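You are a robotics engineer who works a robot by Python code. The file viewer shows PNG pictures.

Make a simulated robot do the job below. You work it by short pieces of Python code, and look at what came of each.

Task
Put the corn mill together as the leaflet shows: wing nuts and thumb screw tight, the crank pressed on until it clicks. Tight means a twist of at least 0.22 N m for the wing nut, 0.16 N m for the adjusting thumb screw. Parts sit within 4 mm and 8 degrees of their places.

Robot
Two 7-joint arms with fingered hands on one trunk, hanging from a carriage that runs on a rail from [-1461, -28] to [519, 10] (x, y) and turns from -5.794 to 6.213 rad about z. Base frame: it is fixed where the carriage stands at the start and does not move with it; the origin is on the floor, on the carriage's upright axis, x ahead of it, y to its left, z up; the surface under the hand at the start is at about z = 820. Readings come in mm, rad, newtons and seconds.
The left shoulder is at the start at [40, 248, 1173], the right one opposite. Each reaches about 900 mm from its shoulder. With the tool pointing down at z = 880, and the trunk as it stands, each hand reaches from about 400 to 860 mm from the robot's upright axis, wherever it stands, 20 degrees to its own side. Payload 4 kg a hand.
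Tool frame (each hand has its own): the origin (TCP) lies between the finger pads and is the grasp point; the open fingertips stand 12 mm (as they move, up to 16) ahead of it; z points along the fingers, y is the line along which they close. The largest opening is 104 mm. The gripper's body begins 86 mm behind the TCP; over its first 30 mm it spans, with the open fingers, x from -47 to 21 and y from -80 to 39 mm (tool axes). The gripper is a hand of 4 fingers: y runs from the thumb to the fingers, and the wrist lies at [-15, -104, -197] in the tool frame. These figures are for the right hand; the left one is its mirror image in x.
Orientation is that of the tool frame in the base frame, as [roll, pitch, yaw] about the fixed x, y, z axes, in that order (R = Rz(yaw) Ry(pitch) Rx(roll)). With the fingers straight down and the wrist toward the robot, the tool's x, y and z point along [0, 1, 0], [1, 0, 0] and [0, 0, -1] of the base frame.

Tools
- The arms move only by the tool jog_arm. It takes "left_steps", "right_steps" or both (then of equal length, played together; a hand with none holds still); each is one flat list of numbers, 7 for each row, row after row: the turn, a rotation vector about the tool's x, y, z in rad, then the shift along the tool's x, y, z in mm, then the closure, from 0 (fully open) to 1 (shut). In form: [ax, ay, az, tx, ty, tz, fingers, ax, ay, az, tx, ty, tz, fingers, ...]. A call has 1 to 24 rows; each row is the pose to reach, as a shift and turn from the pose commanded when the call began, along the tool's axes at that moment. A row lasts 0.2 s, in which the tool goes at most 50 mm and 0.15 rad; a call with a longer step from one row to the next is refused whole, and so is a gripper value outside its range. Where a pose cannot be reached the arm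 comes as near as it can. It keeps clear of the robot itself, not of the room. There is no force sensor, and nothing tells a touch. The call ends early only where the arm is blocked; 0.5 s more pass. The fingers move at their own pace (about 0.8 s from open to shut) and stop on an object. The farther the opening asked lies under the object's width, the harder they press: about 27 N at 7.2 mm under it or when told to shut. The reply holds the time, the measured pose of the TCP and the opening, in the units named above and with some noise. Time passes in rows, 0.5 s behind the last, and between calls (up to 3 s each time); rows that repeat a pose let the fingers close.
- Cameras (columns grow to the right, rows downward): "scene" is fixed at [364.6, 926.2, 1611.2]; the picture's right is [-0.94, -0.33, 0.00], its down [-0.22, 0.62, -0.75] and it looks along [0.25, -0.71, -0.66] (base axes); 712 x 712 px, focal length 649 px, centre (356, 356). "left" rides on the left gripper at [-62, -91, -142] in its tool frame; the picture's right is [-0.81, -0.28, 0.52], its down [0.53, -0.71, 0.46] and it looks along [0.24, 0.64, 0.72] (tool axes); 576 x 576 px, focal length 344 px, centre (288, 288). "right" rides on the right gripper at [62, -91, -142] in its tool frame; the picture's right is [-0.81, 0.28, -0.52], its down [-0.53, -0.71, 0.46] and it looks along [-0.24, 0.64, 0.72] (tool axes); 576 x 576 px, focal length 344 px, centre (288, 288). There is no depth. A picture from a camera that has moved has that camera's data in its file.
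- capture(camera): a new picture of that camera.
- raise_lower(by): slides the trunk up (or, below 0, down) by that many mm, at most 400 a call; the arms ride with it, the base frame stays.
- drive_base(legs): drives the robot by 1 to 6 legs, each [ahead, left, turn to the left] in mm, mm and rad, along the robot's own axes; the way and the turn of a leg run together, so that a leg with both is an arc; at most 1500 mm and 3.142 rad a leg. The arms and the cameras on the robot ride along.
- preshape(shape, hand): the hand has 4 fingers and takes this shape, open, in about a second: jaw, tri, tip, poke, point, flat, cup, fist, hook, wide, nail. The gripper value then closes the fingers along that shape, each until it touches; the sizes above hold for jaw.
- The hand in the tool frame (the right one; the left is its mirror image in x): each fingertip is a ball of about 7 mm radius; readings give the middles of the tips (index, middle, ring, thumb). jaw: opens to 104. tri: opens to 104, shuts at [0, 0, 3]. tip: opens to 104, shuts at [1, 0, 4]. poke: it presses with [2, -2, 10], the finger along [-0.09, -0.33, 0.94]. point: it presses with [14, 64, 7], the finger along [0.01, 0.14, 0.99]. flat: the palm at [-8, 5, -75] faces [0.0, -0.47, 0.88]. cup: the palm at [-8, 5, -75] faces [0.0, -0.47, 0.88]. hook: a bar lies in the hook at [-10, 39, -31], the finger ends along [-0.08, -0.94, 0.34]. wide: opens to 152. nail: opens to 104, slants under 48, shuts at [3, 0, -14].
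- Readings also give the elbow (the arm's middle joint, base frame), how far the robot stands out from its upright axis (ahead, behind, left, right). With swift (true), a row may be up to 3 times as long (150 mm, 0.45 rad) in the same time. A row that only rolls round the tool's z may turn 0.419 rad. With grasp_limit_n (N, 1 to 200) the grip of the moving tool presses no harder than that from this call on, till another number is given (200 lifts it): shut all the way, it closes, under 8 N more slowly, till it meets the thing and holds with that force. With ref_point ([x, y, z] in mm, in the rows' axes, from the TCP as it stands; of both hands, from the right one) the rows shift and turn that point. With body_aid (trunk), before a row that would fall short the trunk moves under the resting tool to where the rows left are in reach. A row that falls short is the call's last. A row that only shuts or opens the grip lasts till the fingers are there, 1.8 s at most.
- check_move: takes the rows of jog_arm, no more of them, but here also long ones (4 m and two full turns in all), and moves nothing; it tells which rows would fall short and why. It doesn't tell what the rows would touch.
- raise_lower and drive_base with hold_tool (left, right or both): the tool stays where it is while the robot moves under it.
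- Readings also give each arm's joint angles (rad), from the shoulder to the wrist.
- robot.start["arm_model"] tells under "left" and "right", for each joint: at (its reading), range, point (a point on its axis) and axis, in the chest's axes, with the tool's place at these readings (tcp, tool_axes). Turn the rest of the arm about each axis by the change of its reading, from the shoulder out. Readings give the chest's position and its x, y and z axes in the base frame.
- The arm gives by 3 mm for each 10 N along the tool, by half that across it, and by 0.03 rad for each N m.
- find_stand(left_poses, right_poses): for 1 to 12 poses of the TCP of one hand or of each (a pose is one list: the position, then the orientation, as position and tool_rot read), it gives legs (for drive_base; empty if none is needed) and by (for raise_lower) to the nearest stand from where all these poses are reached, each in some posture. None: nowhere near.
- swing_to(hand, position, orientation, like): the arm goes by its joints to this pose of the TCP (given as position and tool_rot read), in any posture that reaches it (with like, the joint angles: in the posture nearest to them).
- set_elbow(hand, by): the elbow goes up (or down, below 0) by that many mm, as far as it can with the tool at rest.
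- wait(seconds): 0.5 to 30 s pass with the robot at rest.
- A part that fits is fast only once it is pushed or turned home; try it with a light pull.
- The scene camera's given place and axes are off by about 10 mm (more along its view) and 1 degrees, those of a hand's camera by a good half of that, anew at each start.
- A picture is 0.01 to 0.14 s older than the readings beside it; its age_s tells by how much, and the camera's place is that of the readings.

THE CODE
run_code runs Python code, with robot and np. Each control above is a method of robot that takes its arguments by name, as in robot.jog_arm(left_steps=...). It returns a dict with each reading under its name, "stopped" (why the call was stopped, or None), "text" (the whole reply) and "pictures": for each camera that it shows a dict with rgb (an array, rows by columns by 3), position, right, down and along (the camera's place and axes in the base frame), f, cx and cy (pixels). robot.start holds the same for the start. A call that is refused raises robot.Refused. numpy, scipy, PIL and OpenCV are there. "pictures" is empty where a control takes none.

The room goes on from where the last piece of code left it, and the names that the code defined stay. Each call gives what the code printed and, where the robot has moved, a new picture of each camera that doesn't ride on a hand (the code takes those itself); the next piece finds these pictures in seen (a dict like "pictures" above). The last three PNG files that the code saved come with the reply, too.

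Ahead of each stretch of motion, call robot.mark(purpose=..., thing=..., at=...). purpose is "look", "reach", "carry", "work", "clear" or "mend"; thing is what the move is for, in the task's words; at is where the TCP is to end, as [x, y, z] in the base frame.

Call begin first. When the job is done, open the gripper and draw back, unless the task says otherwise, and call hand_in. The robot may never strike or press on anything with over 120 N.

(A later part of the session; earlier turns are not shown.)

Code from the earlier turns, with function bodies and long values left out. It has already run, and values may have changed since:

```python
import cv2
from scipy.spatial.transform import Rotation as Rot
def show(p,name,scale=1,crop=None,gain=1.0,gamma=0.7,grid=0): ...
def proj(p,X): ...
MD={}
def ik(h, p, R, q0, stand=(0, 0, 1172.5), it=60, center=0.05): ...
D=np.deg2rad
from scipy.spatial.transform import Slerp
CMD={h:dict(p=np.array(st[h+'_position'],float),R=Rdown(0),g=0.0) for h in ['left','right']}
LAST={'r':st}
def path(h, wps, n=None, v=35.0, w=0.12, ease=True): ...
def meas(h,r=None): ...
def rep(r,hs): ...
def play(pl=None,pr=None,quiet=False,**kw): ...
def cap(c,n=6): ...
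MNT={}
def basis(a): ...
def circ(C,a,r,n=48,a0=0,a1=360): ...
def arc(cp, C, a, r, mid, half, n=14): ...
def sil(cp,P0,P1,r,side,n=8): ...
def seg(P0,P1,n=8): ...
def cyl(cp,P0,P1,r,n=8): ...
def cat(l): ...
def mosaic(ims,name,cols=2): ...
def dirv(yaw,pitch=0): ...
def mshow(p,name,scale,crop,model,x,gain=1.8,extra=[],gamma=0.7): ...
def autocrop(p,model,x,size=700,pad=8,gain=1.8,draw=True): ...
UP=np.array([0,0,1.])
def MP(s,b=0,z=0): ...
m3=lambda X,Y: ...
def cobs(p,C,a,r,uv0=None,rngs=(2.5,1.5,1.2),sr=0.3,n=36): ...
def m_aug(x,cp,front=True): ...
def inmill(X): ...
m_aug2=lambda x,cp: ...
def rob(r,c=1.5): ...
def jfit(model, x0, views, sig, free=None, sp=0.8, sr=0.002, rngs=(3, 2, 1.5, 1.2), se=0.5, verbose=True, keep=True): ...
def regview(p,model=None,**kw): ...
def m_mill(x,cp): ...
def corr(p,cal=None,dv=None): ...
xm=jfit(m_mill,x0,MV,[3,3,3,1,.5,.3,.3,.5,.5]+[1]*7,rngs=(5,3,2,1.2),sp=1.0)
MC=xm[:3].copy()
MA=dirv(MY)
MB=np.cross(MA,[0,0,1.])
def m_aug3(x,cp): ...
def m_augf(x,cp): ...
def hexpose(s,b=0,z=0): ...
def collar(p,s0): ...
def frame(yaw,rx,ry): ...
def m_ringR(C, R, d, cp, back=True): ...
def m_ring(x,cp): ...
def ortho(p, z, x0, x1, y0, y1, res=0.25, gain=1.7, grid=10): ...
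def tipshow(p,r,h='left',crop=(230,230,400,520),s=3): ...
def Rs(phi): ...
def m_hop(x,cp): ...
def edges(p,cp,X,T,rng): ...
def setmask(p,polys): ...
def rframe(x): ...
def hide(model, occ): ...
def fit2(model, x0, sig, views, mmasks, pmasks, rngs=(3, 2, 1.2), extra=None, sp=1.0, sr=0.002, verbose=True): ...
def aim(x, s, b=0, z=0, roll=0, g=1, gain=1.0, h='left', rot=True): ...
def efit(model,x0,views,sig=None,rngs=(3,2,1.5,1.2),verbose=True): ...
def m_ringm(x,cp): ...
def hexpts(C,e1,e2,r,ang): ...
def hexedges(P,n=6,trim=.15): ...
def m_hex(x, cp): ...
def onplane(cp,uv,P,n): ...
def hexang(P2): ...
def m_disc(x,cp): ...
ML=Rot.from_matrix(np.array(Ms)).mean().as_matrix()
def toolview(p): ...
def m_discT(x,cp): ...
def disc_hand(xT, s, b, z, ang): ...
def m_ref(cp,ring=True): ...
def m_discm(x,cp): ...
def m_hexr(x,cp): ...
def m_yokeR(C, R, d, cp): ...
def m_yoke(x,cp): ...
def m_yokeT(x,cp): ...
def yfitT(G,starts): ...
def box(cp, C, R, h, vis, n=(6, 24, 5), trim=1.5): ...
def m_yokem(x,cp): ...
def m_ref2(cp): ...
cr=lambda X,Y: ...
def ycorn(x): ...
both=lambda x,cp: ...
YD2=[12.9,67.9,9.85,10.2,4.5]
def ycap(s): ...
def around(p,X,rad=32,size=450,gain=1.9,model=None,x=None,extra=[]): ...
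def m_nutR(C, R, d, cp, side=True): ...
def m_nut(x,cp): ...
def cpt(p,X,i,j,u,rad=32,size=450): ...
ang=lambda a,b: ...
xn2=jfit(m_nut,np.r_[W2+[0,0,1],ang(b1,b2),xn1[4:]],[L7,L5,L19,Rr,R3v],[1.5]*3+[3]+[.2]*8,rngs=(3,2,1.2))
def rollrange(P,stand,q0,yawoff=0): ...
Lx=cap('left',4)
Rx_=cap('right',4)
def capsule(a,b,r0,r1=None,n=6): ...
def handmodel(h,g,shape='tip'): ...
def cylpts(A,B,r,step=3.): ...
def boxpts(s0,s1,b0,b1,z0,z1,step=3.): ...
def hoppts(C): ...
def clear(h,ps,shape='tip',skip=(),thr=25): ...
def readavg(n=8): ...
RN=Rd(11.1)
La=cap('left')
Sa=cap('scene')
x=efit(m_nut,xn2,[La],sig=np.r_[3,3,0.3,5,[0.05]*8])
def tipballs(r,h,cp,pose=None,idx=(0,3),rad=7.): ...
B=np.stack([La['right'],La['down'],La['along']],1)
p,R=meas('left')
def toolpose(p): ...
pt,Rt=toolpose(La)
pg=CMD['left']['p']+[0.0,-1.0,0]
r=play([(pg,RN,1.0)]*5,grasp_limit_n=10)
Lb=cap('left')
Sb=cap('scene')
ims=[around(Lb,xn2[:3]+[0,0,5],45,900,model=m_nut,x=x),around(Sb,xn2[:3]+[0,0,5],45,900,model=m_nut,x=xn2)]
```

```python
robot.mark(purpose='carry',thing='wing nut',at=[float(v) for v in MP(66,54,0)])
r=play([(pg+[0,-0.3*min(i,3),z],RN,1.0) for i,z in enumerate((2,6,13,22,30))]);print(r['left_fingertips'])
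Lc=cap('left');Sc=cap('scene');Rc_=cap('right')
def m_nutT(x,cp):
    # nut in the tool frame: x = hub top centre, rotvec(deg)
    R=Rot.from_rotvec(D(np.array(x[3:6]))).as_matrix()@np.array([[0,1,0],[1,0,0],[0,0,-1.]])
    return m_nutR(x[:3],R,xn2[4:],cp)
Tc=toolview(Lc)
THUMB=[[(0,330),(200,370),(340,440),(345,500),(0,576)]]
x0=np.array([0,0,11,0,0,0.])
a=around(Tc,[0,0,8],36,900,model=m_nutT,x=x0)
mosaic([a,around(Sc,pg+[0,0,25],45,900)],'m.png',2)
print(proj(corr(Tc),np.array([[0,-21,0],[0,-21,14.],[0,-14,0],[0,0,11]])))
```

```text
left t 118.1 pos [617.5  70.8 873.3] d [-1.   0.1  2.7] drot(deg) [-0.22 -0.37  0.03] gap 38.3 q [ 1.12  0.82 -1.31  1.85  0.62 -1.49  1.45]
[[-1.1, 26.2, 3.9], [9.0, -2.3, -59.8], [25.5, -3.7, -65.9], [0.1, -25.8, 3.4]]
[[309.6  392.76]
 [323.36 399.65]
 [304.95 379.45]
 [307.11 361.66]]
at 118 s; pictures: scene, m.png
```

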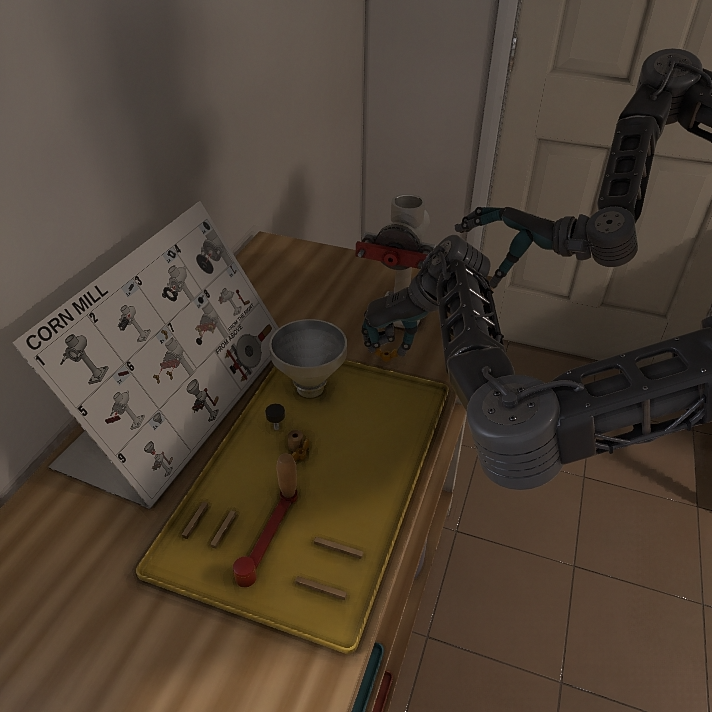

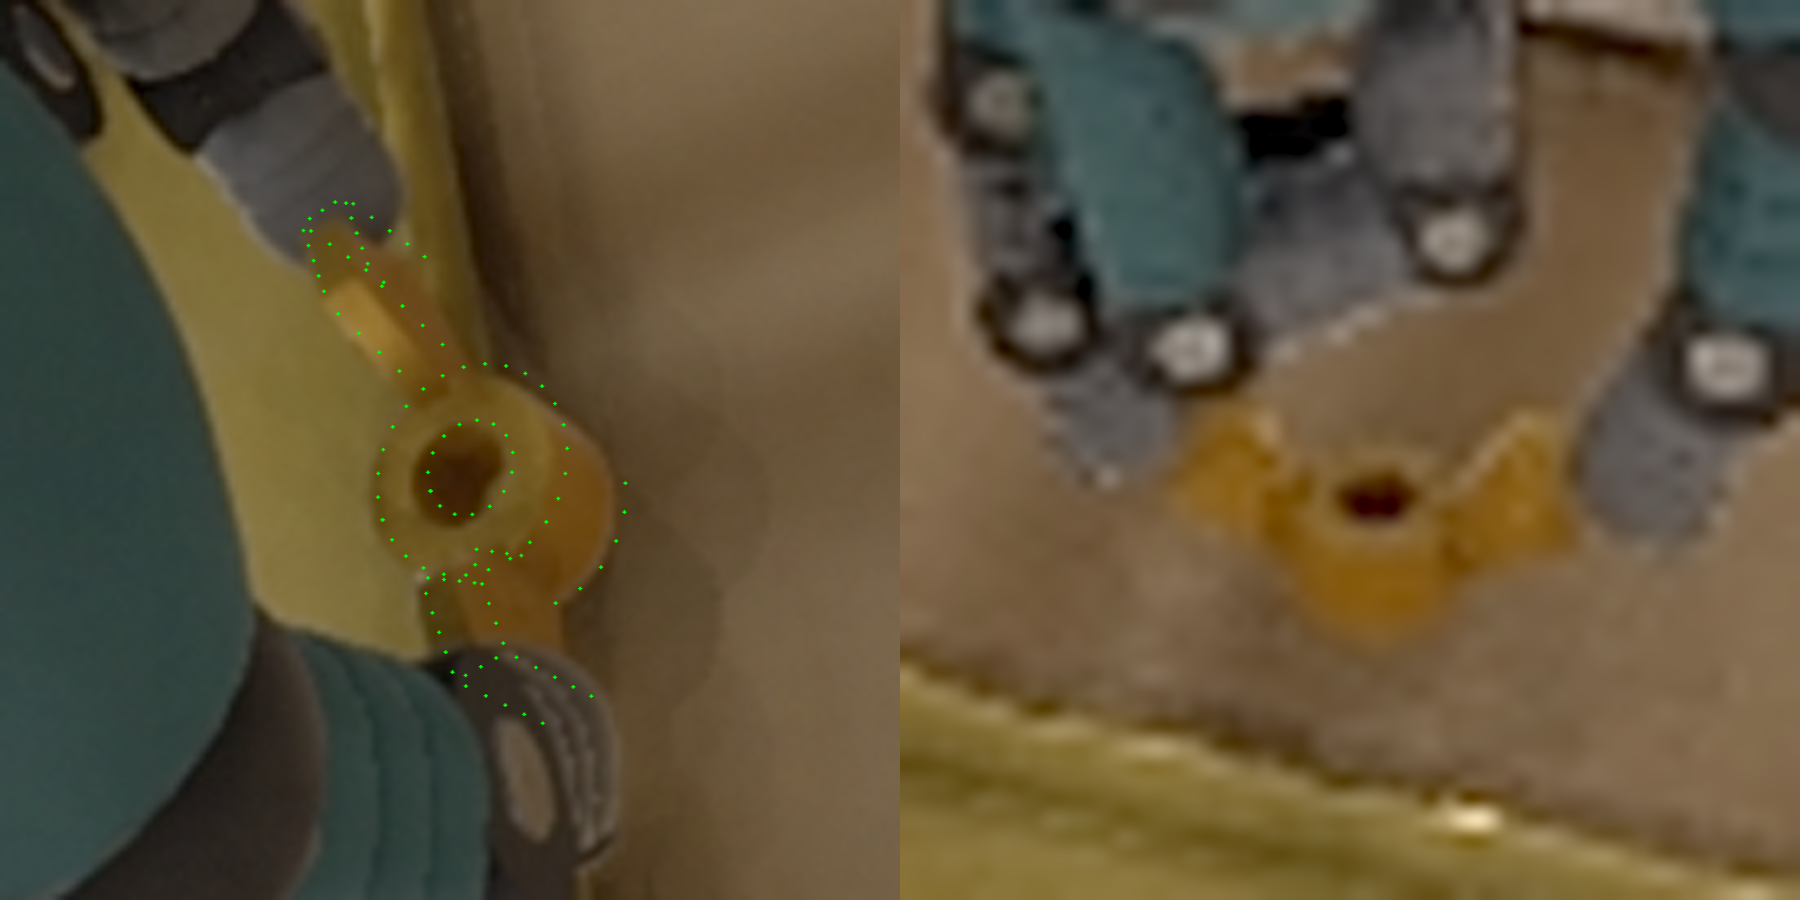

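```python
THUMB=[[(0,300),(280,340),(290,385),(300,390),(325,385),(345,400),(345,500),(0,576)],[(270,300),(305,310),(305,331),(285,335),(270,330)]]
setmask(Tc,THUMB)
nT=efit(m_nutT,np.array([0.5,-0.5,10.5,0,0,0.]),[Tc],sig=np.array([2,2,0.7,4,4,4.]))
a=around(Tc,[0,0,8],36,900,model=m_nutT,x=nT);mosaic([a],'m.png',1)
for phi in (145,90,0,-15,-25,-35,-45):
    print(phi,end=' ');clear('left',[(MP(s,54,0),Rs(phi),0.5) for s in (61,82)],thr=30)
q=np.array(LAST['r']['left_joint angles'])
for phi in range(150,-61,-15):
    q,e,mg,el=ik('left',MP(75,54,0),Rs(phi),q if phi<150 else [0.91,1.02,-0.77,1.68,1.71,-1.24,2.11],(0,-0.247,1173));print(phi,q,round(e,1),round(mg,2),el.round())
print(MD['left']['rng'])
```

```text
fit [ 1.22  0.27 11.28  5.04 -0.55 -0.32] 
 sd [0.2  0.29 0.51 0.42 0.47 0.36]
145 {('mill', 'fingers'): (11.6, 0), ('mill', 'thumb'): (16.4, 0)} of 2
90 {('mill', 'fingers'): (19.7, 0), ('mill', 'thumb'): (20.4, 0)} of 2
0 {('mill', 'thumb'): (5.0, 0), ('mill', 'fingers'): (19.0, 0), ('hopper', 'palm'): (28.1, 1)} of 2
-15 {('mill', 'thumb'): (7.0, 0), ('hopper', 'palm'): (16.9, 1), ('mill', 'fingers'): (18.2, 0), ('hopper', 'wrist'): (19.3, 1)} of 2
-25 {('hopper', 'wrist'): (7.0, 0), ('hopper', 'palm'): (9.3, 1), ('mill', 'thumb'): (10.6, 0), ('mill', 'fingers'): (16.8, 0)} of 2
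-35 {('hopper', 'wrist'): (-6.2, 0), ('hopper', 'palm'): (4.5, 0), ('mill', 'thumb'): (12.6, 0), ('mill', 'fingers'): (15.6, 0)} of 2
-45 {('hopper', 'wrist'): (-20.5, 0), ('hopper', 'palm'): (1.7, 0), ('mill', 'thumb'): (14.3, 0), ('mill', 'fingers'): (15.3, 0), ('hopper', 'cam'): (18.2, 0), ('hopper', 'thumb'): (27.1, 1)} of 2
150 [ 1.38  0.26 -0.81  0.09  2.01 -1.99  2.42] 8.0 0.02 [ 423.  214. 1135.]
135 [ 1.88 -0.38 -1.13  0.05  1.77 -1.99  0.83] 979.9 0.02 [ 329.   22. 1273.]
120 [ 1.84 -0.38 -1.19  0.05  1.79 -1.99  0.59] 971.2 0.02 [ 332.   20. 1262.]
105 [ 1.84 -0.38 -1.23  0.05  1.82 -1.99  0.32] 993.7 0.02 [ 333.   20. 1259.]
90 [ 1.86 -0.38 -1.23  0.05  1.85 -1.99  0.  ] 1046.2 0.02 [ 330.   20. 1266.]
75 [ 1.93 -0.38 -1.21  0.05  1.92 -1.99 -0.37] 1138.4 0.02 [ 323.   22. 1285.]
60 [ 2.09 -0.38 -1.19  0.05  2.   -1.99 -0.87] 1314.0 0.02 [ 302.   28. 1328.]
45 [ 1.81 -0.38 -1.16  0.05  2.01 -1.22 -2.98] 960.2 0.02 [ 335.   20. 1253.]
30 [ 2.04 -0.38 -1.22  0.05  1.92 -1.03 -2.98] 1034.1 0.02 [ 310.   26. 1313.]
15 [ 2.12 -0.38 -1.59  0.05  1.52 -0.98 -2.98] 940.9 0.02 [ 302.   26. 1325.]
0 [ 2.57 -0.38 -1.76  0.05  1.31 -1.38 -2.98] 1166.6 0.02 [ 219.   47. 1414.]
-15 [ 2.93 -0.38 -1.62  0.05  1.41 -1.84 -2.98] 1353.4 0.02 [ 122.   71. 1456.]
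-30 [ 2.95 -0.38 -1.3   0.05  1.68 -1.99 -2.98] 1402.0 0.02 [ 110.   75. 1459.]
-45 [ 2.95 -0.38 -1.05  0.05  1.89 -1.99 -2.98] 1529.9 0.02 [ 104.   80. 1462.]
-60 [ 2.95 -0.38 -0.87  0.05  2.04 -1.99 -2.98] 1674.9 0.02 [ 101.   84. 1464.]
[[-1.15  2.97]
 [-0.4   2.57]
 [-2.57  2.57]
 [ 0.03  2.51]
 [-2.86  2.86]
 [-2.01  2.01]
 [-3.    3.  ]]
at 118 s; pictures: m.png
```

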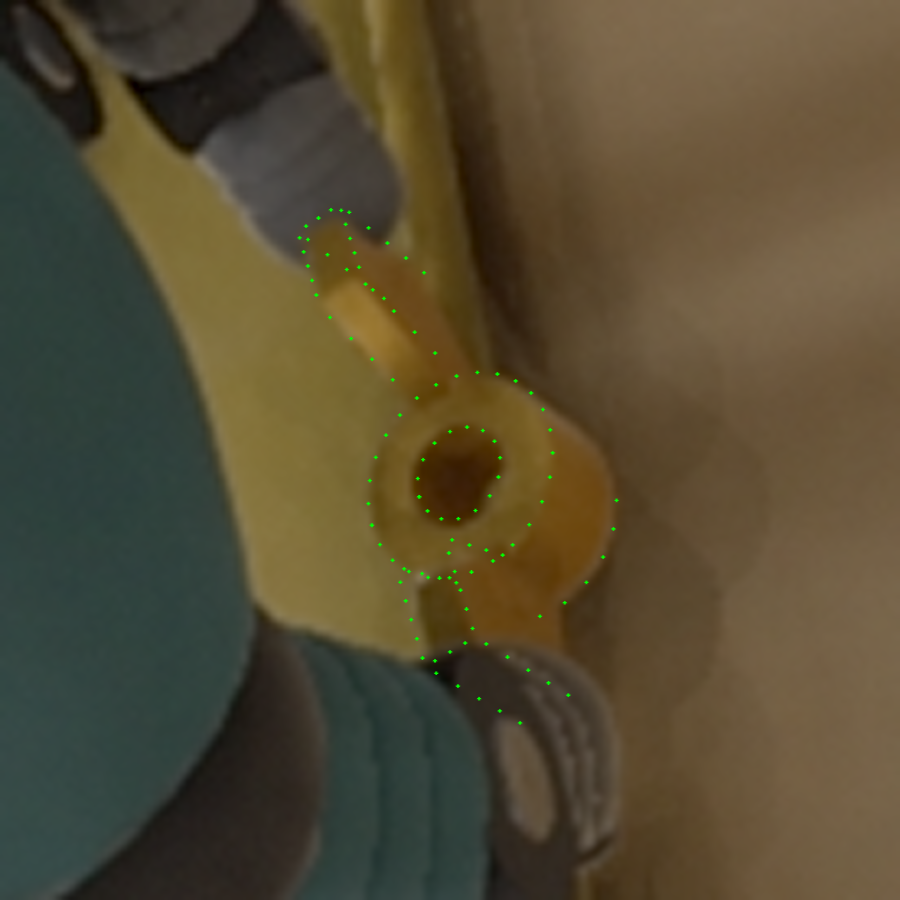

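```python
def npose(s,b,z,phi,nT,g=1.0,hh=10.5):
    # tool pose that puts the held nut's base at s on the axis (b,z), turned to phi
    R=Rs(phi)@Rot.from_rotvec(D(np.array(nT[3:6]))).as_matrix().T
    return (MP(s+hh,b,z)-R@np.array(nT[:3]),R,g)
STAND=(0,-0.247,1173)
def ikpath(h,ps,q0=None,stand=None,show_=True):
    q=np.array(LAST['r'][h+'_joint angles'] if q0 is None else q0);out=[]
    for p,R,g in ps:
        q,e,mg,el=ik(h,p,R,q,stand or STAND,it=30);out.append((q,e,mg,el))
    if show_: print('max err',round(max(o[1] for o in out),1),'min margin',round(min(o[2] for o in out),2),'last q',out[-1][0],'elbow',out[-1][3].round())
    return out
for phi0 in (120,130,140):
    e=npose(61,54,0,phi0,nT)
    Rm1=Slerp([0,1],Rot.from_matrix([CMD['left']['R'],e[1]]))
    pl=path('left',[((612,92,940),Rm1(0.2).as_matrix(),1),((640,92,1000),Rm1(0.65).as_matrix(),1),npose(85,54,0,phi0,nT),e],v=25,w=0.12)
    o=ikpath('left',pl);clear('left',[(p,R,0.65) for p,R,g in pl],thr=30)
    ikpath('left',[npose(55,54,0,f,nT) for f in range(phi0,-21,-10)],o[-1][0])
for st in [(60,-0.247,1173),(100,-0.247,1173),(60,-0.4,1173)]:
    q=ikpath('left',pl[:-6]+[npose(50,54,0,90,nT)],stand=st,show_=False)[-1][0]
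    print(st,rollrange(MP(72,54,0),st,q))
```

```text
max err 0.0 min margin 0.34 last q [ 1.29  0.61 -1.1   0.81  2.15 -1.62  2.26] elbow [ 406.  321. 1109.]
{('mill', 'cam'): (10.6, 0), ('hopper', 'fingers'): (21.8, 2), ('mill', 'thumb'): (25.3, 21), ('mill', 'fingers'): (26.5, 21)} of 22
max err 0.0 min margin 0.38 last q [ 0.86  0.95 -1.19  1.53  1.06  0.46  1.42] elbow [ 323.  429. 1043.]
max err 0.0 min margin 0.17 last q [ 1.33  0.49 -1.08  0.58  2.17 -1.78  2.3 ] elbow [ 416.  285. 1115.]
{('mill', 'cam'): (9.8, 0), ('hopper', 'fingers'): (20.7, 2), ('mill', 'thumb'): (25.5, 23), ('mill', 'fingers'): (26.6, 23)} of 24
max err 0.0 min margin 0.23 last q [ 0.86  0.95 -1.19  1.53  1.06  0.46  1.42] elbow [ 323.  429. 1043.]
max err 16.0 min margin 0.02 last q [ 1.36  0.34 -0.91  0.27  2.02 -1.96  2.33] elbow [ 422.  237. 1127.]
{('mill', 'cam'): (9.1, 0), ('hopper', 'fingers'): (20.1, 2), ('mill', 'thumb'): (25.4, 24), ('mill', 'fingers'): (26.7, 24)} of 25
max err 6.4 min margin 0.05 last q [ 0.86  0.95 -1.19  1.53  1.06  0.46  1.42] elbow [ 323.  429. 1043.]
(60, -0.247, 1173) [(170, [1.13, 0.57, -0.98, 0.79, 2.53, -1.82, 2.94]), (-110, [0.88, 0.58, -0.95, 0.88, 0.07, 1.55, 0.86])]
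(100, -0.247, 1173) [(170, [1.05, 0.73, -1.03, 1.1, 2.62, -1.67, 2.97]), (-110, [0.72, 0.67, -0.83, 1.14, 0.02, 1.43, 0.85])]
(60, -0.4, 1173) [(170, [0.98, 0.87, -0.92, 1.06, 2.63, -1.71, 2.95]), (-110, [0.61, 0.78, -0.65, 1.11, 0.02, 1.47, 0.87])]
at 118 s; pictures: none, as the robot has not moved
```

```python
phi0=120
e=npose(62,54,0,phi0,nT);e=(e[0]-[-0.3,0,1.8],e[1],1.)
Rm1=Slerp([0,1],Rot.from_matrix([CMD['left']['R'],e[1]]))
pl=path('left',[((610,84,895),Rm1(0.07).as_matrix(),1),((612,95,945),Rm1(0.25).as_matrix(),1),((645,92,1000),Rm1(0.68).as_matrix(),1),(e[0]+22*MA,e[1],1),e],v=25,w=0.12)
clear('left',[(p,R,0.65) for p,R,g in pl],thr=30)
r=play(pl);print(r['left_fingertips'])
def m_nutM(x,cp):
    # nut at the mill: x = s of base, b, z, tilt about b, tilt about up, phi
    R0=Rs(x[5])@np.array([[0,1,0],[1,0,0],[0,0,-1.]])
    R=Rot.from_rotvec(D(x[3])*MB+D(x[4])*UP).as_matrix()@R0
    return m_nutR(MP(*x[:3])+R[:,2]*10.5,R,xn2[4:],cp)
Ld=cap('left');Rd_=cap('right')
x=np.array([62,54,0,0,0,phi0])
ims=[around(Ld,MP(60,54,0),40,900,model=m_nutM,x=x,extra=m_mill(xm,corr(Ld))),around(Rd_,MP(60,54,0),40,900,model=m_nutM,x=x,extra=m_mill(xm,corr(Rd_)))]
mosaic(ims,'m.png',2);show(Ld,'l.png',2,gain=1.6)
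```

```text
{('mill', 'cam'): (13.6, 0), ('hopper', 'fingers'): (18.4, 2), ('mill', 'thumb'): (25.1, 21), ('mill', 'fingers'): (28.2, 21)} of 22
left t 123.1 pos [ 698.1   29.7 1009.4] d [0.36 1.31 5.18] drot(deg) [-0.1  -0.2   0.04] gap 35.8 q [ 1.15  0.52 -0.68  0.81  1.8  -1.76  2.31]
[[-1.0, 25.3, 4.5], [9.0, -2.3, -59.8], [25.5, -3.7, -65.9], [-0.7, -25.0, 2.4]]
at 123 s; pictures: scene, m.png, l.png
```

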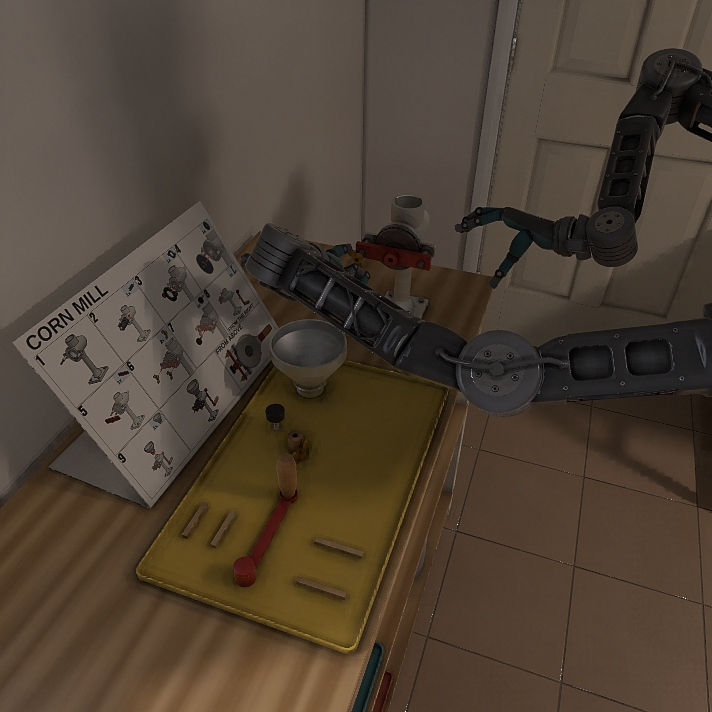

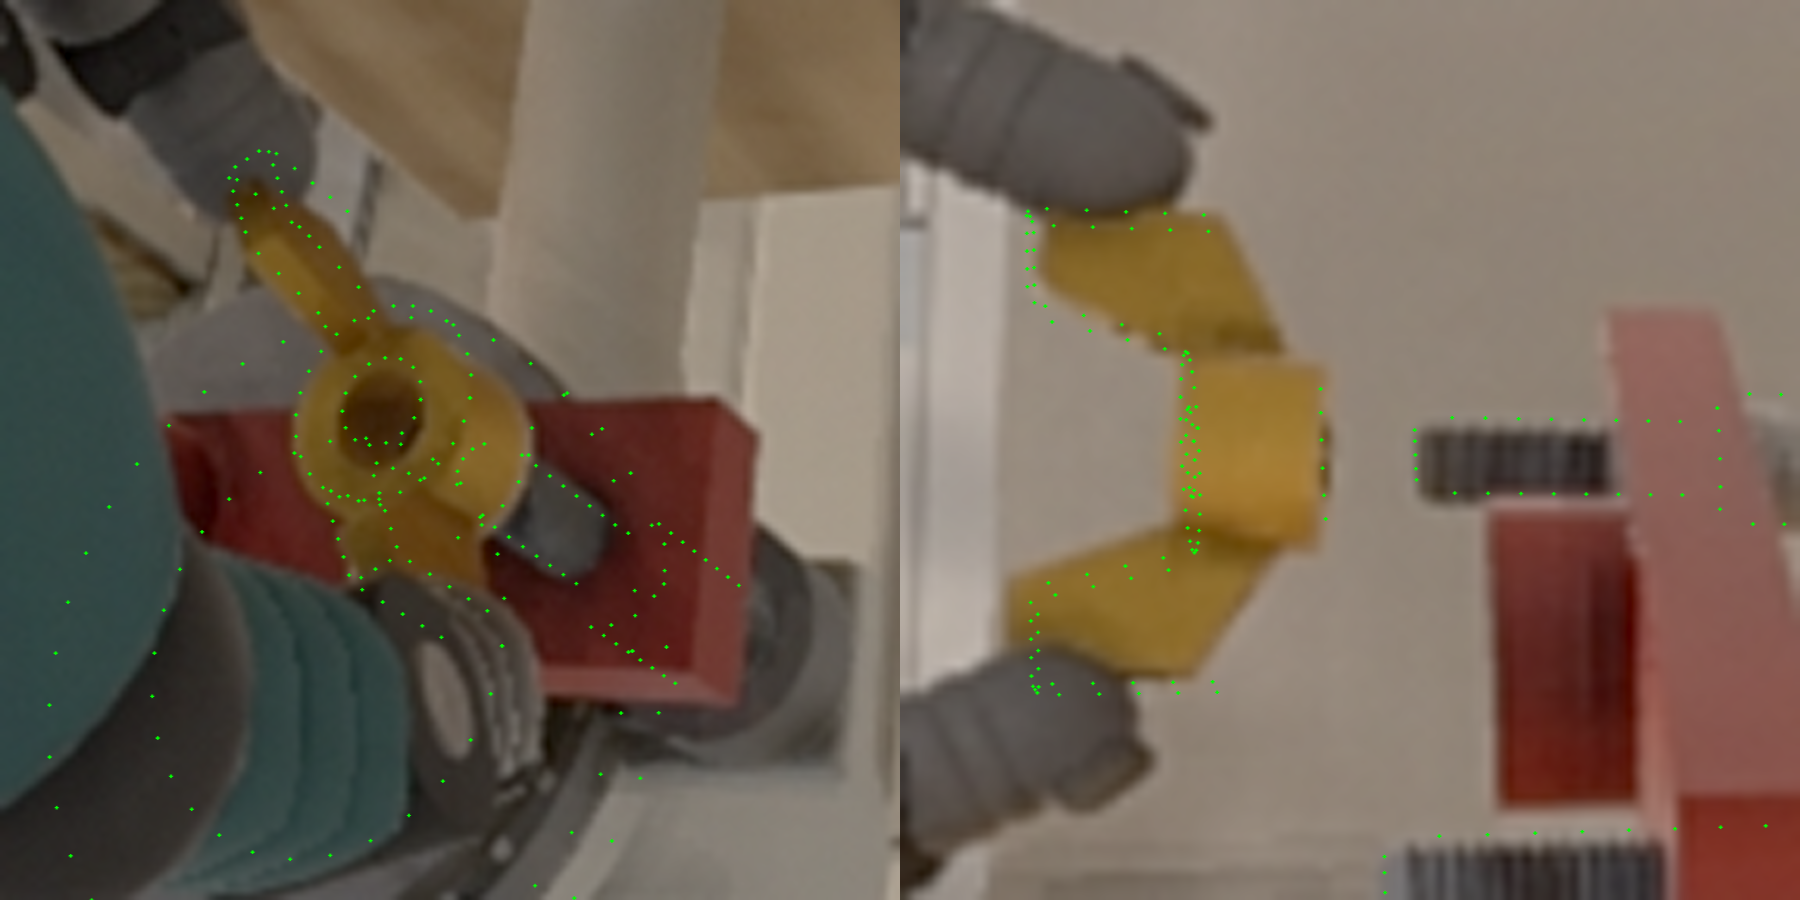

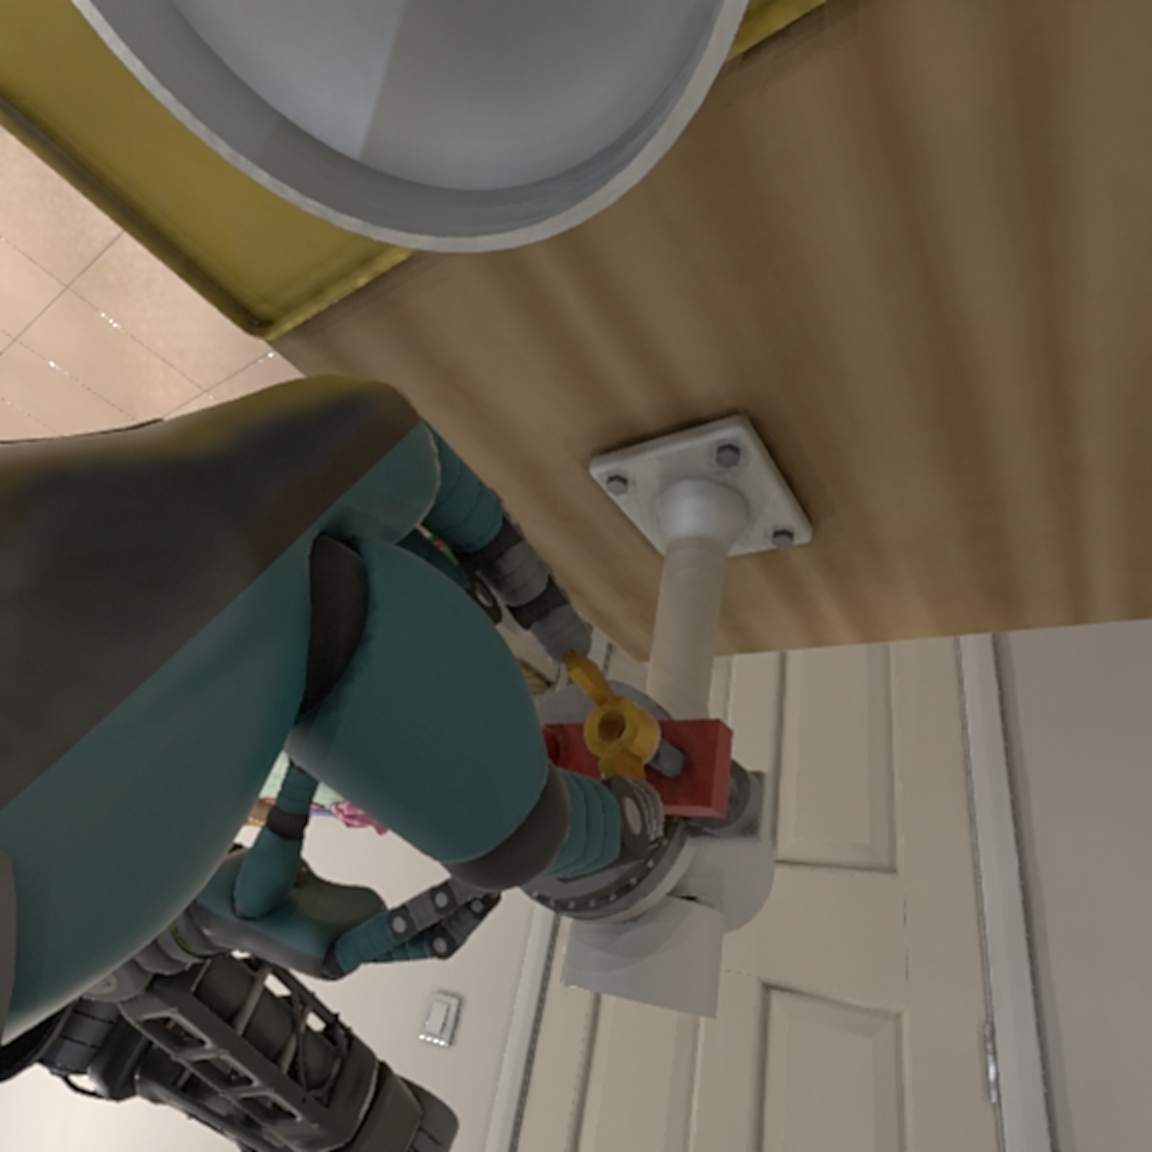

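```python
def m_bridge(x,cp,boss=True):
    C=MP(*x[:3]);R=rframe(x[3:6]);w,l,t,hb,rh=YD2;n=R[:,2];Cc=C+n*t/2;h=[w,l,t/2]
    vis=[(a,s) for a in range(3) for s in (-1,1) if (cp['position']-Cc-s*h[a]*R[:,a])@R[:,a]*s>0]
    out=box(cp,Cc,R,h,vis)
    if boss: out+=[circ(C+n*(t+hb),n,12,30),circ(C+n*(t+hb),n,4.5,16)] if (2,1) in vis and cp['cam']!='right' else [arc(cp,C+n*(t+hb),n,12,0,80,10)]
    return out
def m_studs(cp,bs=(-1,1)):
    hs,rt,rp,lp,lt=xm[4:9];out=[]
    for s in bs:
        P=MP(0,s*hs,0);out+=cyl(cp,P+MA*43,P+MA*(lt-2),rt)+[arc(cp,P+MA*lt,MA,rt-.5,180 if (cp['position']-P-MA*lt)@MA>0 else 0,50,5)]
    return out
def m_back(cp):
    hs,rt,rp,lp,lt,rb,rf,ys,zs,ro,ri,tf=xm[4:];T=MC-MA*ys+[0,0,zs];Cr=MP(.2,0,-.8)
    return [circ(T,UP,ro,30)]+cyl(cp,T-[0,0,3],T-[0,0,22],ro)+[arc(cp,MC-MA*tf,MA,rf,0,75,16),arc(cp,Cr+MA*7.9,MA,42,0,80,24)]
LTH=[[(0,190),(215,190),(270,250),(305,300),(280,330),(285,380),(345,410),(345,470),(0,576)]]
LTH0=[[(0,190),(215,190),(270,250),(305,300),(280,330),(285,380),(345,410),(345,470),(0,576)]]
xb=fit2(m_bridge,[30,0,-1,0,0,0],[1,1,1,1,1,2],[Lx,Rx_],[LTH,[[(290,230),(576,180),(576,576),(220,576)]]],[LTH,[]],extra=lambda cp:m_studs(cp)+m_back(cp))
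ref3=lambda cp:m_bridge(xb,cp)+m_studs(cp)+m_back(cp)
def hullmask(p,X,pad=3):
    u=proj(corr(p),X);h=cv2.convexHull(np.float32(u))[:,0];c=h.mean(0);d=h-c
    return h+d/np.linalg.norm(d,axis=1)[:,None]*pad
HANDT=[(0,190),(215,190),(270,270),(300,312),(300,330),(280,335),(280,380),(325,385),(336,400),(336,428),(300,440),(0,576)]
def nutmask(p,x):
    R=Rot.from_rotvec(D(x[3])*MB+D(x[4])*UP).as_matrix()@Rs(x[5])@np.array([[0,1,0],[1,0,0],[0,0,-1.]]);B=MP(*x[:3]);u,v,n=R.T
    return [hullmask(p,np.r_[circ(B,n,9,16)[0],circ(B+n*10.5,n,9,16)[0]])]+[hullmask(p,np.array([B+s*u*r+t*v+n*z for r,z in ((8,2),(8,11),(21,7),(21,23),(13,23)) for t in (-2,2)])) for s in (-1,1)]
x=np.array([62.5,54,0,3,0,120])
x=fit2(m_nutM,x,[2,2,2,5,5,4],[Ld,Rd_],[[HANDT]+nutmask(Ld,x),nutmask(Rd_,x)+[[(290,230),(576,180),(576,576),(220,576)]]],[THUMB,[]],extra=ref3)
ims=[around(Ld,MP(55,50,0),45,900,model=m_nutM,x=x,extra=ref3(corr(Ld))),around(Rd_,MP(55,54,0),45,900,model=m_nutM,x=x,extra=ref3(corr(Rd_)))]
mosaic(ims,'m.png',2)
```

```text
dv left [ 1.5  -3.7   2.49] [ 0.82  0.76 -0.48]
  dv right [-0.03 -0.85  1.1 ] [-0.25 -0.7  -1.66]
fit [29.97 -0.34 -0.79 -0.77 -0.11 -0.16] 
 sd [0.09 0.09 0.08 0.18 0.08 0.08]
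  dv left [ 3.44 -1.25 -1.57] [-0.81  0.12 -0.2 ]
  dv right [ 0.17 -0.    0.77] [-0.55 -0.71 -1.38]
fit [ 64.13  54.69   0.79   5.78   2.14 122.75] 
 sd [0.1  0.17 0.11 0.3  0.36 0.35]
at 123 s; pictures: m.png
```

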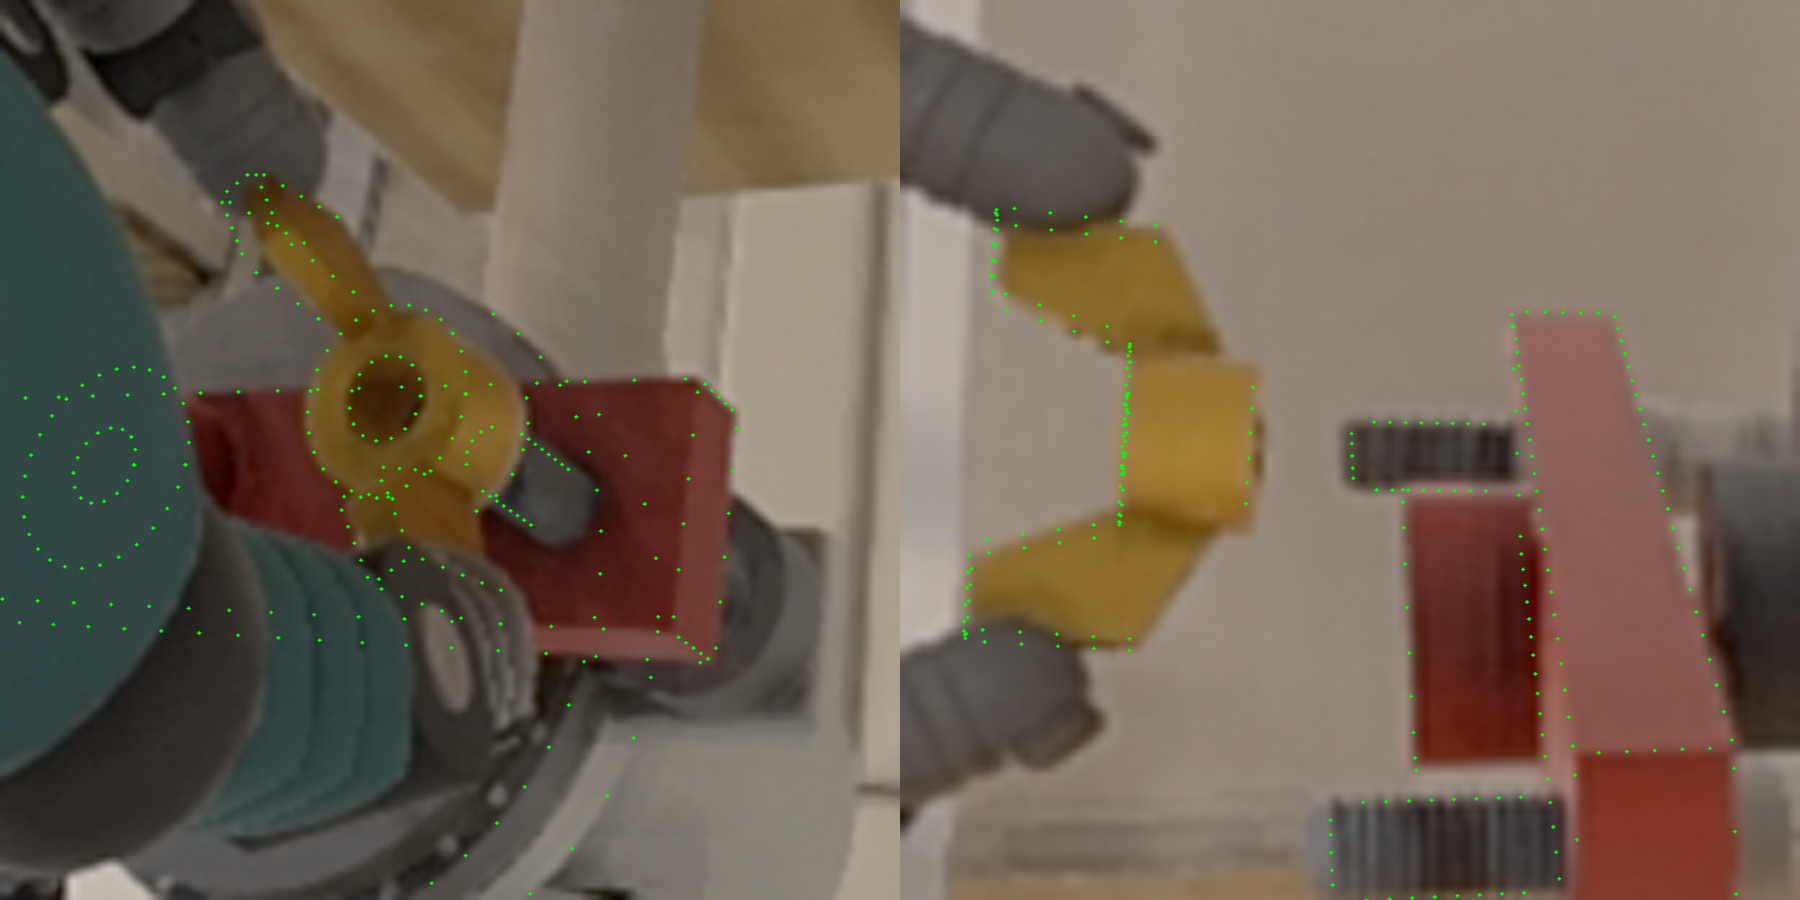

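```python
PERM=np.array([[0,1,0],[1,0,0],[0,0,-1.]])
def nutframe(x):
    R=Rot.from_rotvec(D(x[3])*MB+D(x[4])*UP).as_matrix()@Rs(x[5]);return MP(*x[:3])-R[:,2]*10.5,R
def truetool(p):
    # tool pose from the registered view
    cp=corr(p);c0=corr(toolview(p));B=np.stack([cp['right'],cp['down'],cp['along']],1);B0=np.stack([c0['right'],c0['down'],c0['along']],1)
    R=B@B0.T;return cp['position']-R@c0['position'],R
pt,Rt=truetool(Ld);print('tool-CMD',pt-CMD['left']['p'],np.rad2deg(Rot.from_matrix(Rt@CMD['left']['R'].T).as_rotvec()))
C,R=nutframe(x);nT2=np.r_[Rt.T@(C-pt),np.rad2deg(Rot.from_matrix(Rt.T@R).as_rotvec())];print(nT2)
Td=toolview(Ld)
ims=[around(Tc,[0,0,8],30,900,model=m_nutT,x=nT2),around(Td,[0,0,8],30,900,model=m_nutT,x=nT2)]
mosaic(ims,'m.png',2)
```

```text
tool-CMD [-0.84  1.37  3.14] [ 0.11 -0.2   0.05]
[ 0.79 -0.53 10.51  1.26 -5.13 -3.49]
at 123 s; pictures: m.png
```

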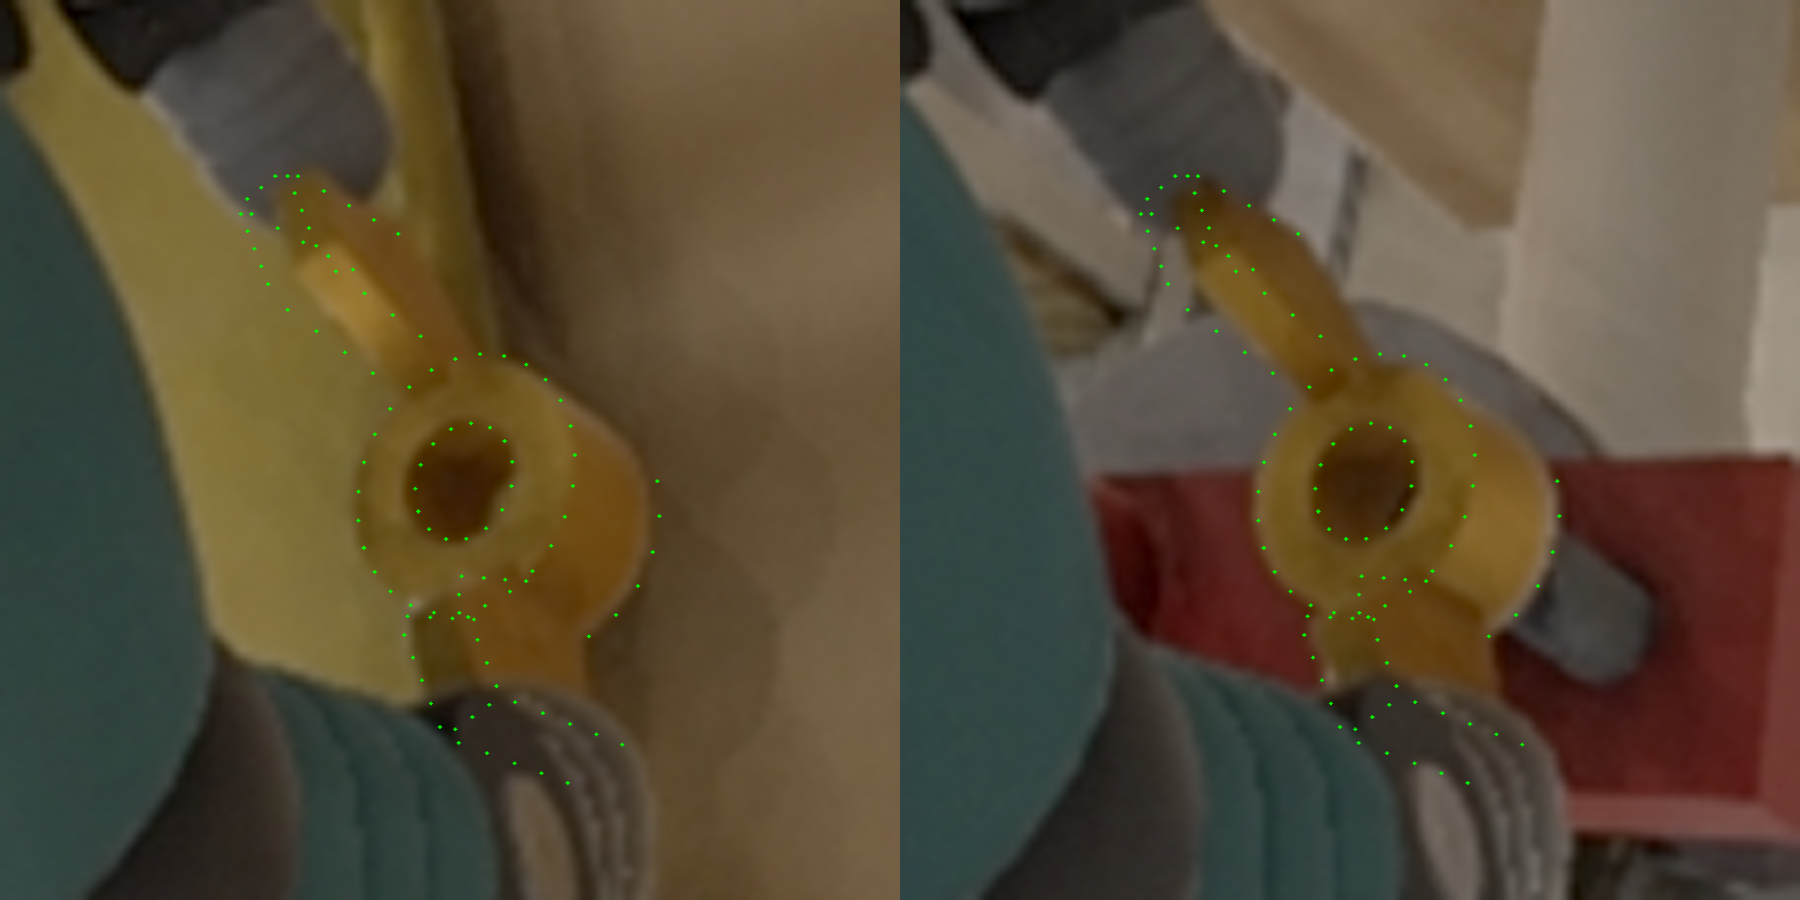

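```python
def m_nutR(C,R,d,cp,side=True):
    rh,rb,hh,r1,r2,ht,hl,tw=d;u,v,n=R.T;w=cp['position']-C;top=w@n>15;out=[]
    if top: out+=[circ(C,n,rh,28),circ(C,n,rb,16)]
    else: out+=[arc(cp,C,n,rh,0,50,8)]
    out+=[arc(cp,C-n*hh,n,rh,0,45,8)]+cyl(cp,C-n*(hh-.7),C-n*(hh-3),rh,3)
    for s in (-1,1):
        for t in (-1,1):
            P=C+t*tw*v;face=t*(w@v)>0
            if face or top: out+=[seg(P+s*u*(r1+.7)+n*ht,P+s*u*(r2-2.5)+n*ht,5),seg(P+s*u*(r1-1)+n*(ht-2.6),P+s*u*9.3+n*2,5)]
            if face: out+=[seg(P+s*u*(r2-1.5)+n*(hl-.5),P+s*u*11+n*(hl-4.),5),seg(P+s*u*r2+n*(hl+.5),P+s*u*r2+n*(hl+3),3)]
    return out
M_TOP=True
def nutTOP(cp,C): pass
setmask(Td,THUMB)
DN=xn2[4:].copy()
def m_nutM(x,cp):
    R=Rot.from_rotvec(D(x[3])*MB+D(x[4])*UP).as_matrix()@Rs(x[5])@PERM
    return m_nutR(MP(*x[:3])+R[:,2]*10.5,R,DN,cp)
def to_mill(nT,pt,Rt):
    R=Rt@Rot.from_rotvec(D(np.array(nT[3:6]))).as_matrix();B=pt+Rt@np.array(nT[:3])+R[:,2]*10.5
    y=R[:,1];phi=np.rad2deg(np.arctan2(-y@UP,y@MB));rv=np.rad2deg(Rot.from_matrix(R@Rs(phi).T).as_rotvec())
    return np.r_[inmill(B),rv@MB,rv@UP,phi]
x0=to_mill([1,0,11,1,0,0],pt,Rt);print(x0)
x=fit2(m_nutM,x0,[1,1,1,3,3,2],[Ld,Rd_],[[HANDT]+nutmask(Ld,x0),nutmask(Rd_,x0)+[[(290,230),(576,180),(576,576),(220,576)]]],[THUMB,[]],extra=ref3,rngs=(1.5,1.2,1.0))
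pt,Rt=truetool(Ld);C,R=nutframe(x);nT2=np.r_[Rt.T@(C-pt),np.rad2deg(Rot.from_matrix(Rt.T@R).as_rotvec())];print(nT2)
ims=[around(Ld,MP(70,54,0),30,900,model=m_nutM,x=x,extra=ref3(corr(Ld))),around(Rd_,MP(65,54,0),30,900,model=m_nutM,x=x,extra=ref3(corr(Rd_)))]
mosaic(ims,'m.png',2)
```

```text
[ 63.65  53.39   0.85   3.34  -2.42 119.47]
  dv left [ 3.9  -1.16 -1.79] [-0.92  0.17 -0.42]
  dv right [ 0.82 -0.56  1.65] [-0.46 -0.5  -1.24]
fit [ 63.7   53.89   0.85   4.47   0.39 122.12] 
 sd [0.11 0.18 0.11 0.35 0.44 0.37]
[ 1.12 -0.09 11.15  1.49 -2.95 -2.77]
at 123 s; pictures: m.png
```

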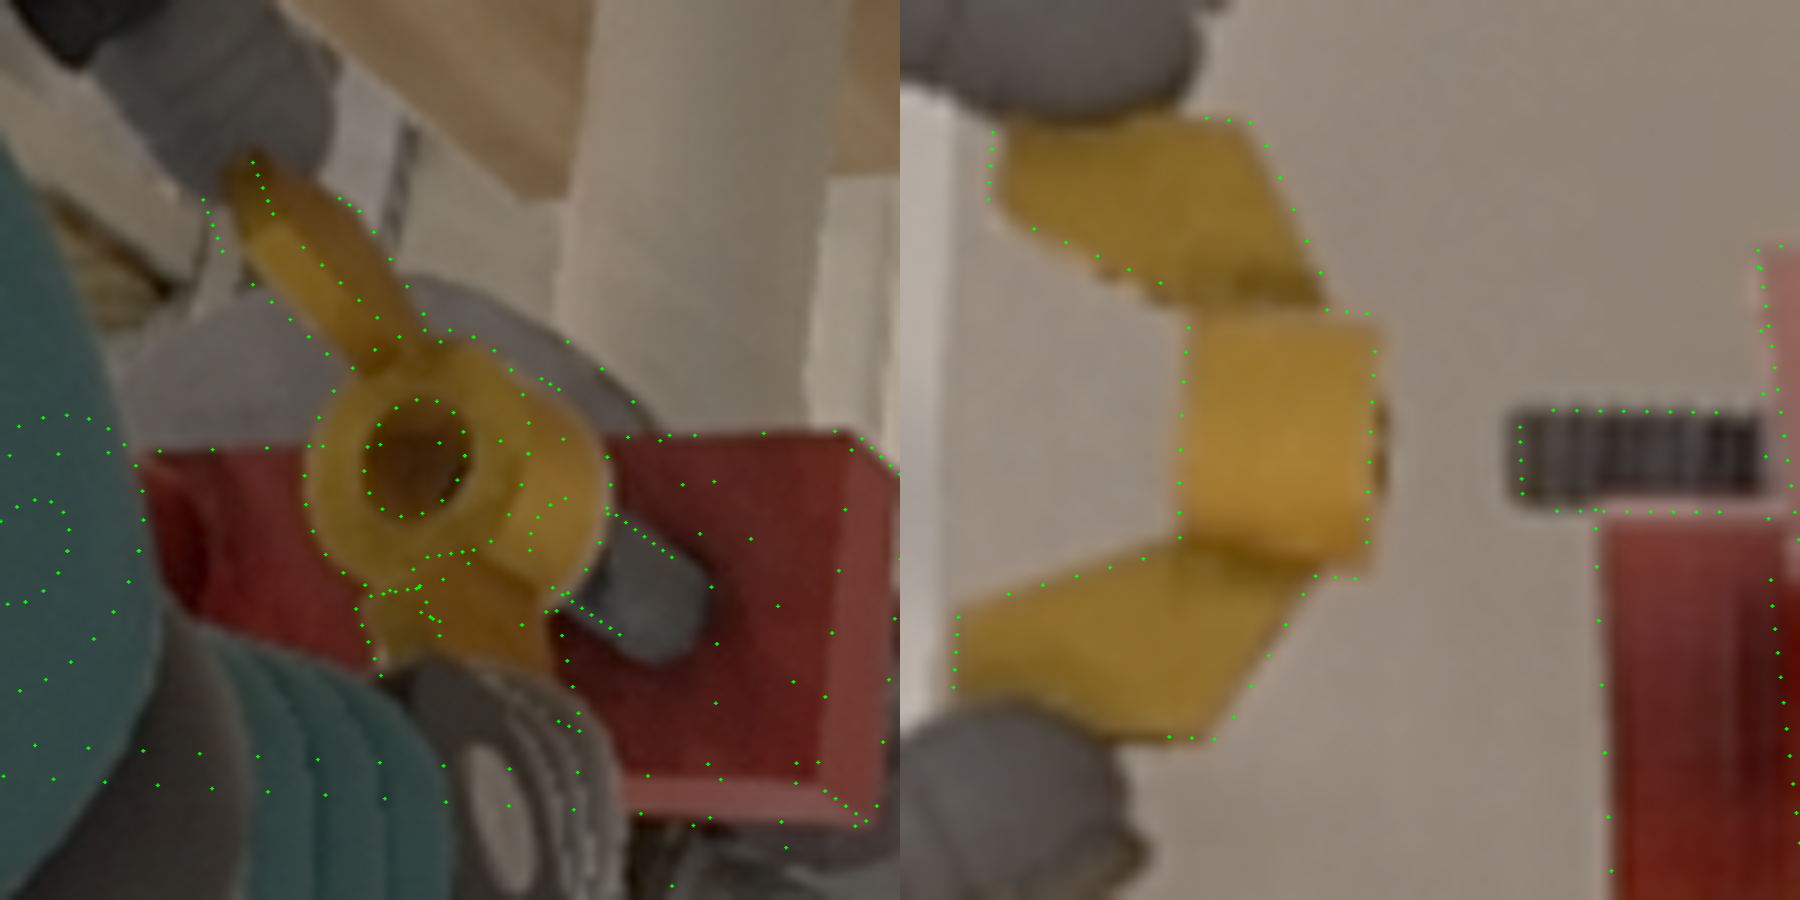

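```python
DN[7]=1.7
nT=np.array([1.1,-0.1,11.2,1.4,-1.8,0.])
OFN=np.array([-0.8,1.4,3.0])
def ncmd(s,phi,b=54.1,z=0,g=1.):
    p,R,g=npose(s,b,z,phi,nT,g);return (p-OFN,R,g)
e=ncmd(56.5,120);print(e[0]-CMD['left']['p'])
r=play(path('left',[e],n=4))
RHAND=[(290,230),(576,180),(576,576),(220,576)]
def nutlook(x0,sig=(1.5,1,1,3,3,3),rngs=(2,1.3,1.0),b=54):
    global Ld,Rd_
    Ld=cap('left');Rd_=cap('right');x0=np.array(x0,float)
    x=fit2(m_nutM,x0,sig,[Ld,Rd_],[[HANDT]+nutmask(Ld,x0),nutmask(Rd_,x0)+[RHAND]],[THUMB,[]],extra=ref3,rngs=rngs)
    pt,Rt=truetool(Ld);C,R=nutframe(x);print('in tool',np.r_[Rt.T@(C-pt),np.rad2deg(Rot.from_matrix(Rt.T@R).as_rotvec())],'tool-CMD',pt-CMD['left']['p'])
    mosaic([around(Ld,MP(x[0]+5,b,0),32,900,model=m_nutM,x=x,extra=ref3(corr(Ld))),around(Rd_,MP(x[0]+2,b,0),32,900,model=m_nutM,x=x,extra=ref3(corr(Rd_)))],'m.png',2)
    return x
x=nutlook([56.5,54.1,0,0,0,121])
```

```text
[ 0.26 -6.94 -2.21]
left t 124.4 pos [ 697.5   23.2 1005.6] d [-0.5   1.75  3.59] drot(deg) [ 0.29 -0.27  0.26] gap 35.8 q [ 1.13  0.52 -0.69  0.83  1.87 -1.71  2.3 ]
  dv left [ 0.55 -0.88 -1.1 ] [-0.8  -1.48 -0.15]
  dv right [ 0.06 -0.68  0.22] [-0.35 -0.66 -1.26]
fit [ 56.93  53.72  -0.53   0.85  -0.72 119.74] 
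 sd [0.11 0.17 0.12 0.34 0.41 0.32]
in tool [ 1.98  1.05 12.45  0.37 -1.31 -0.01] tool-CMD [0.26 3.05 3.25]
at 124 s; pictures: scene, m.png
```

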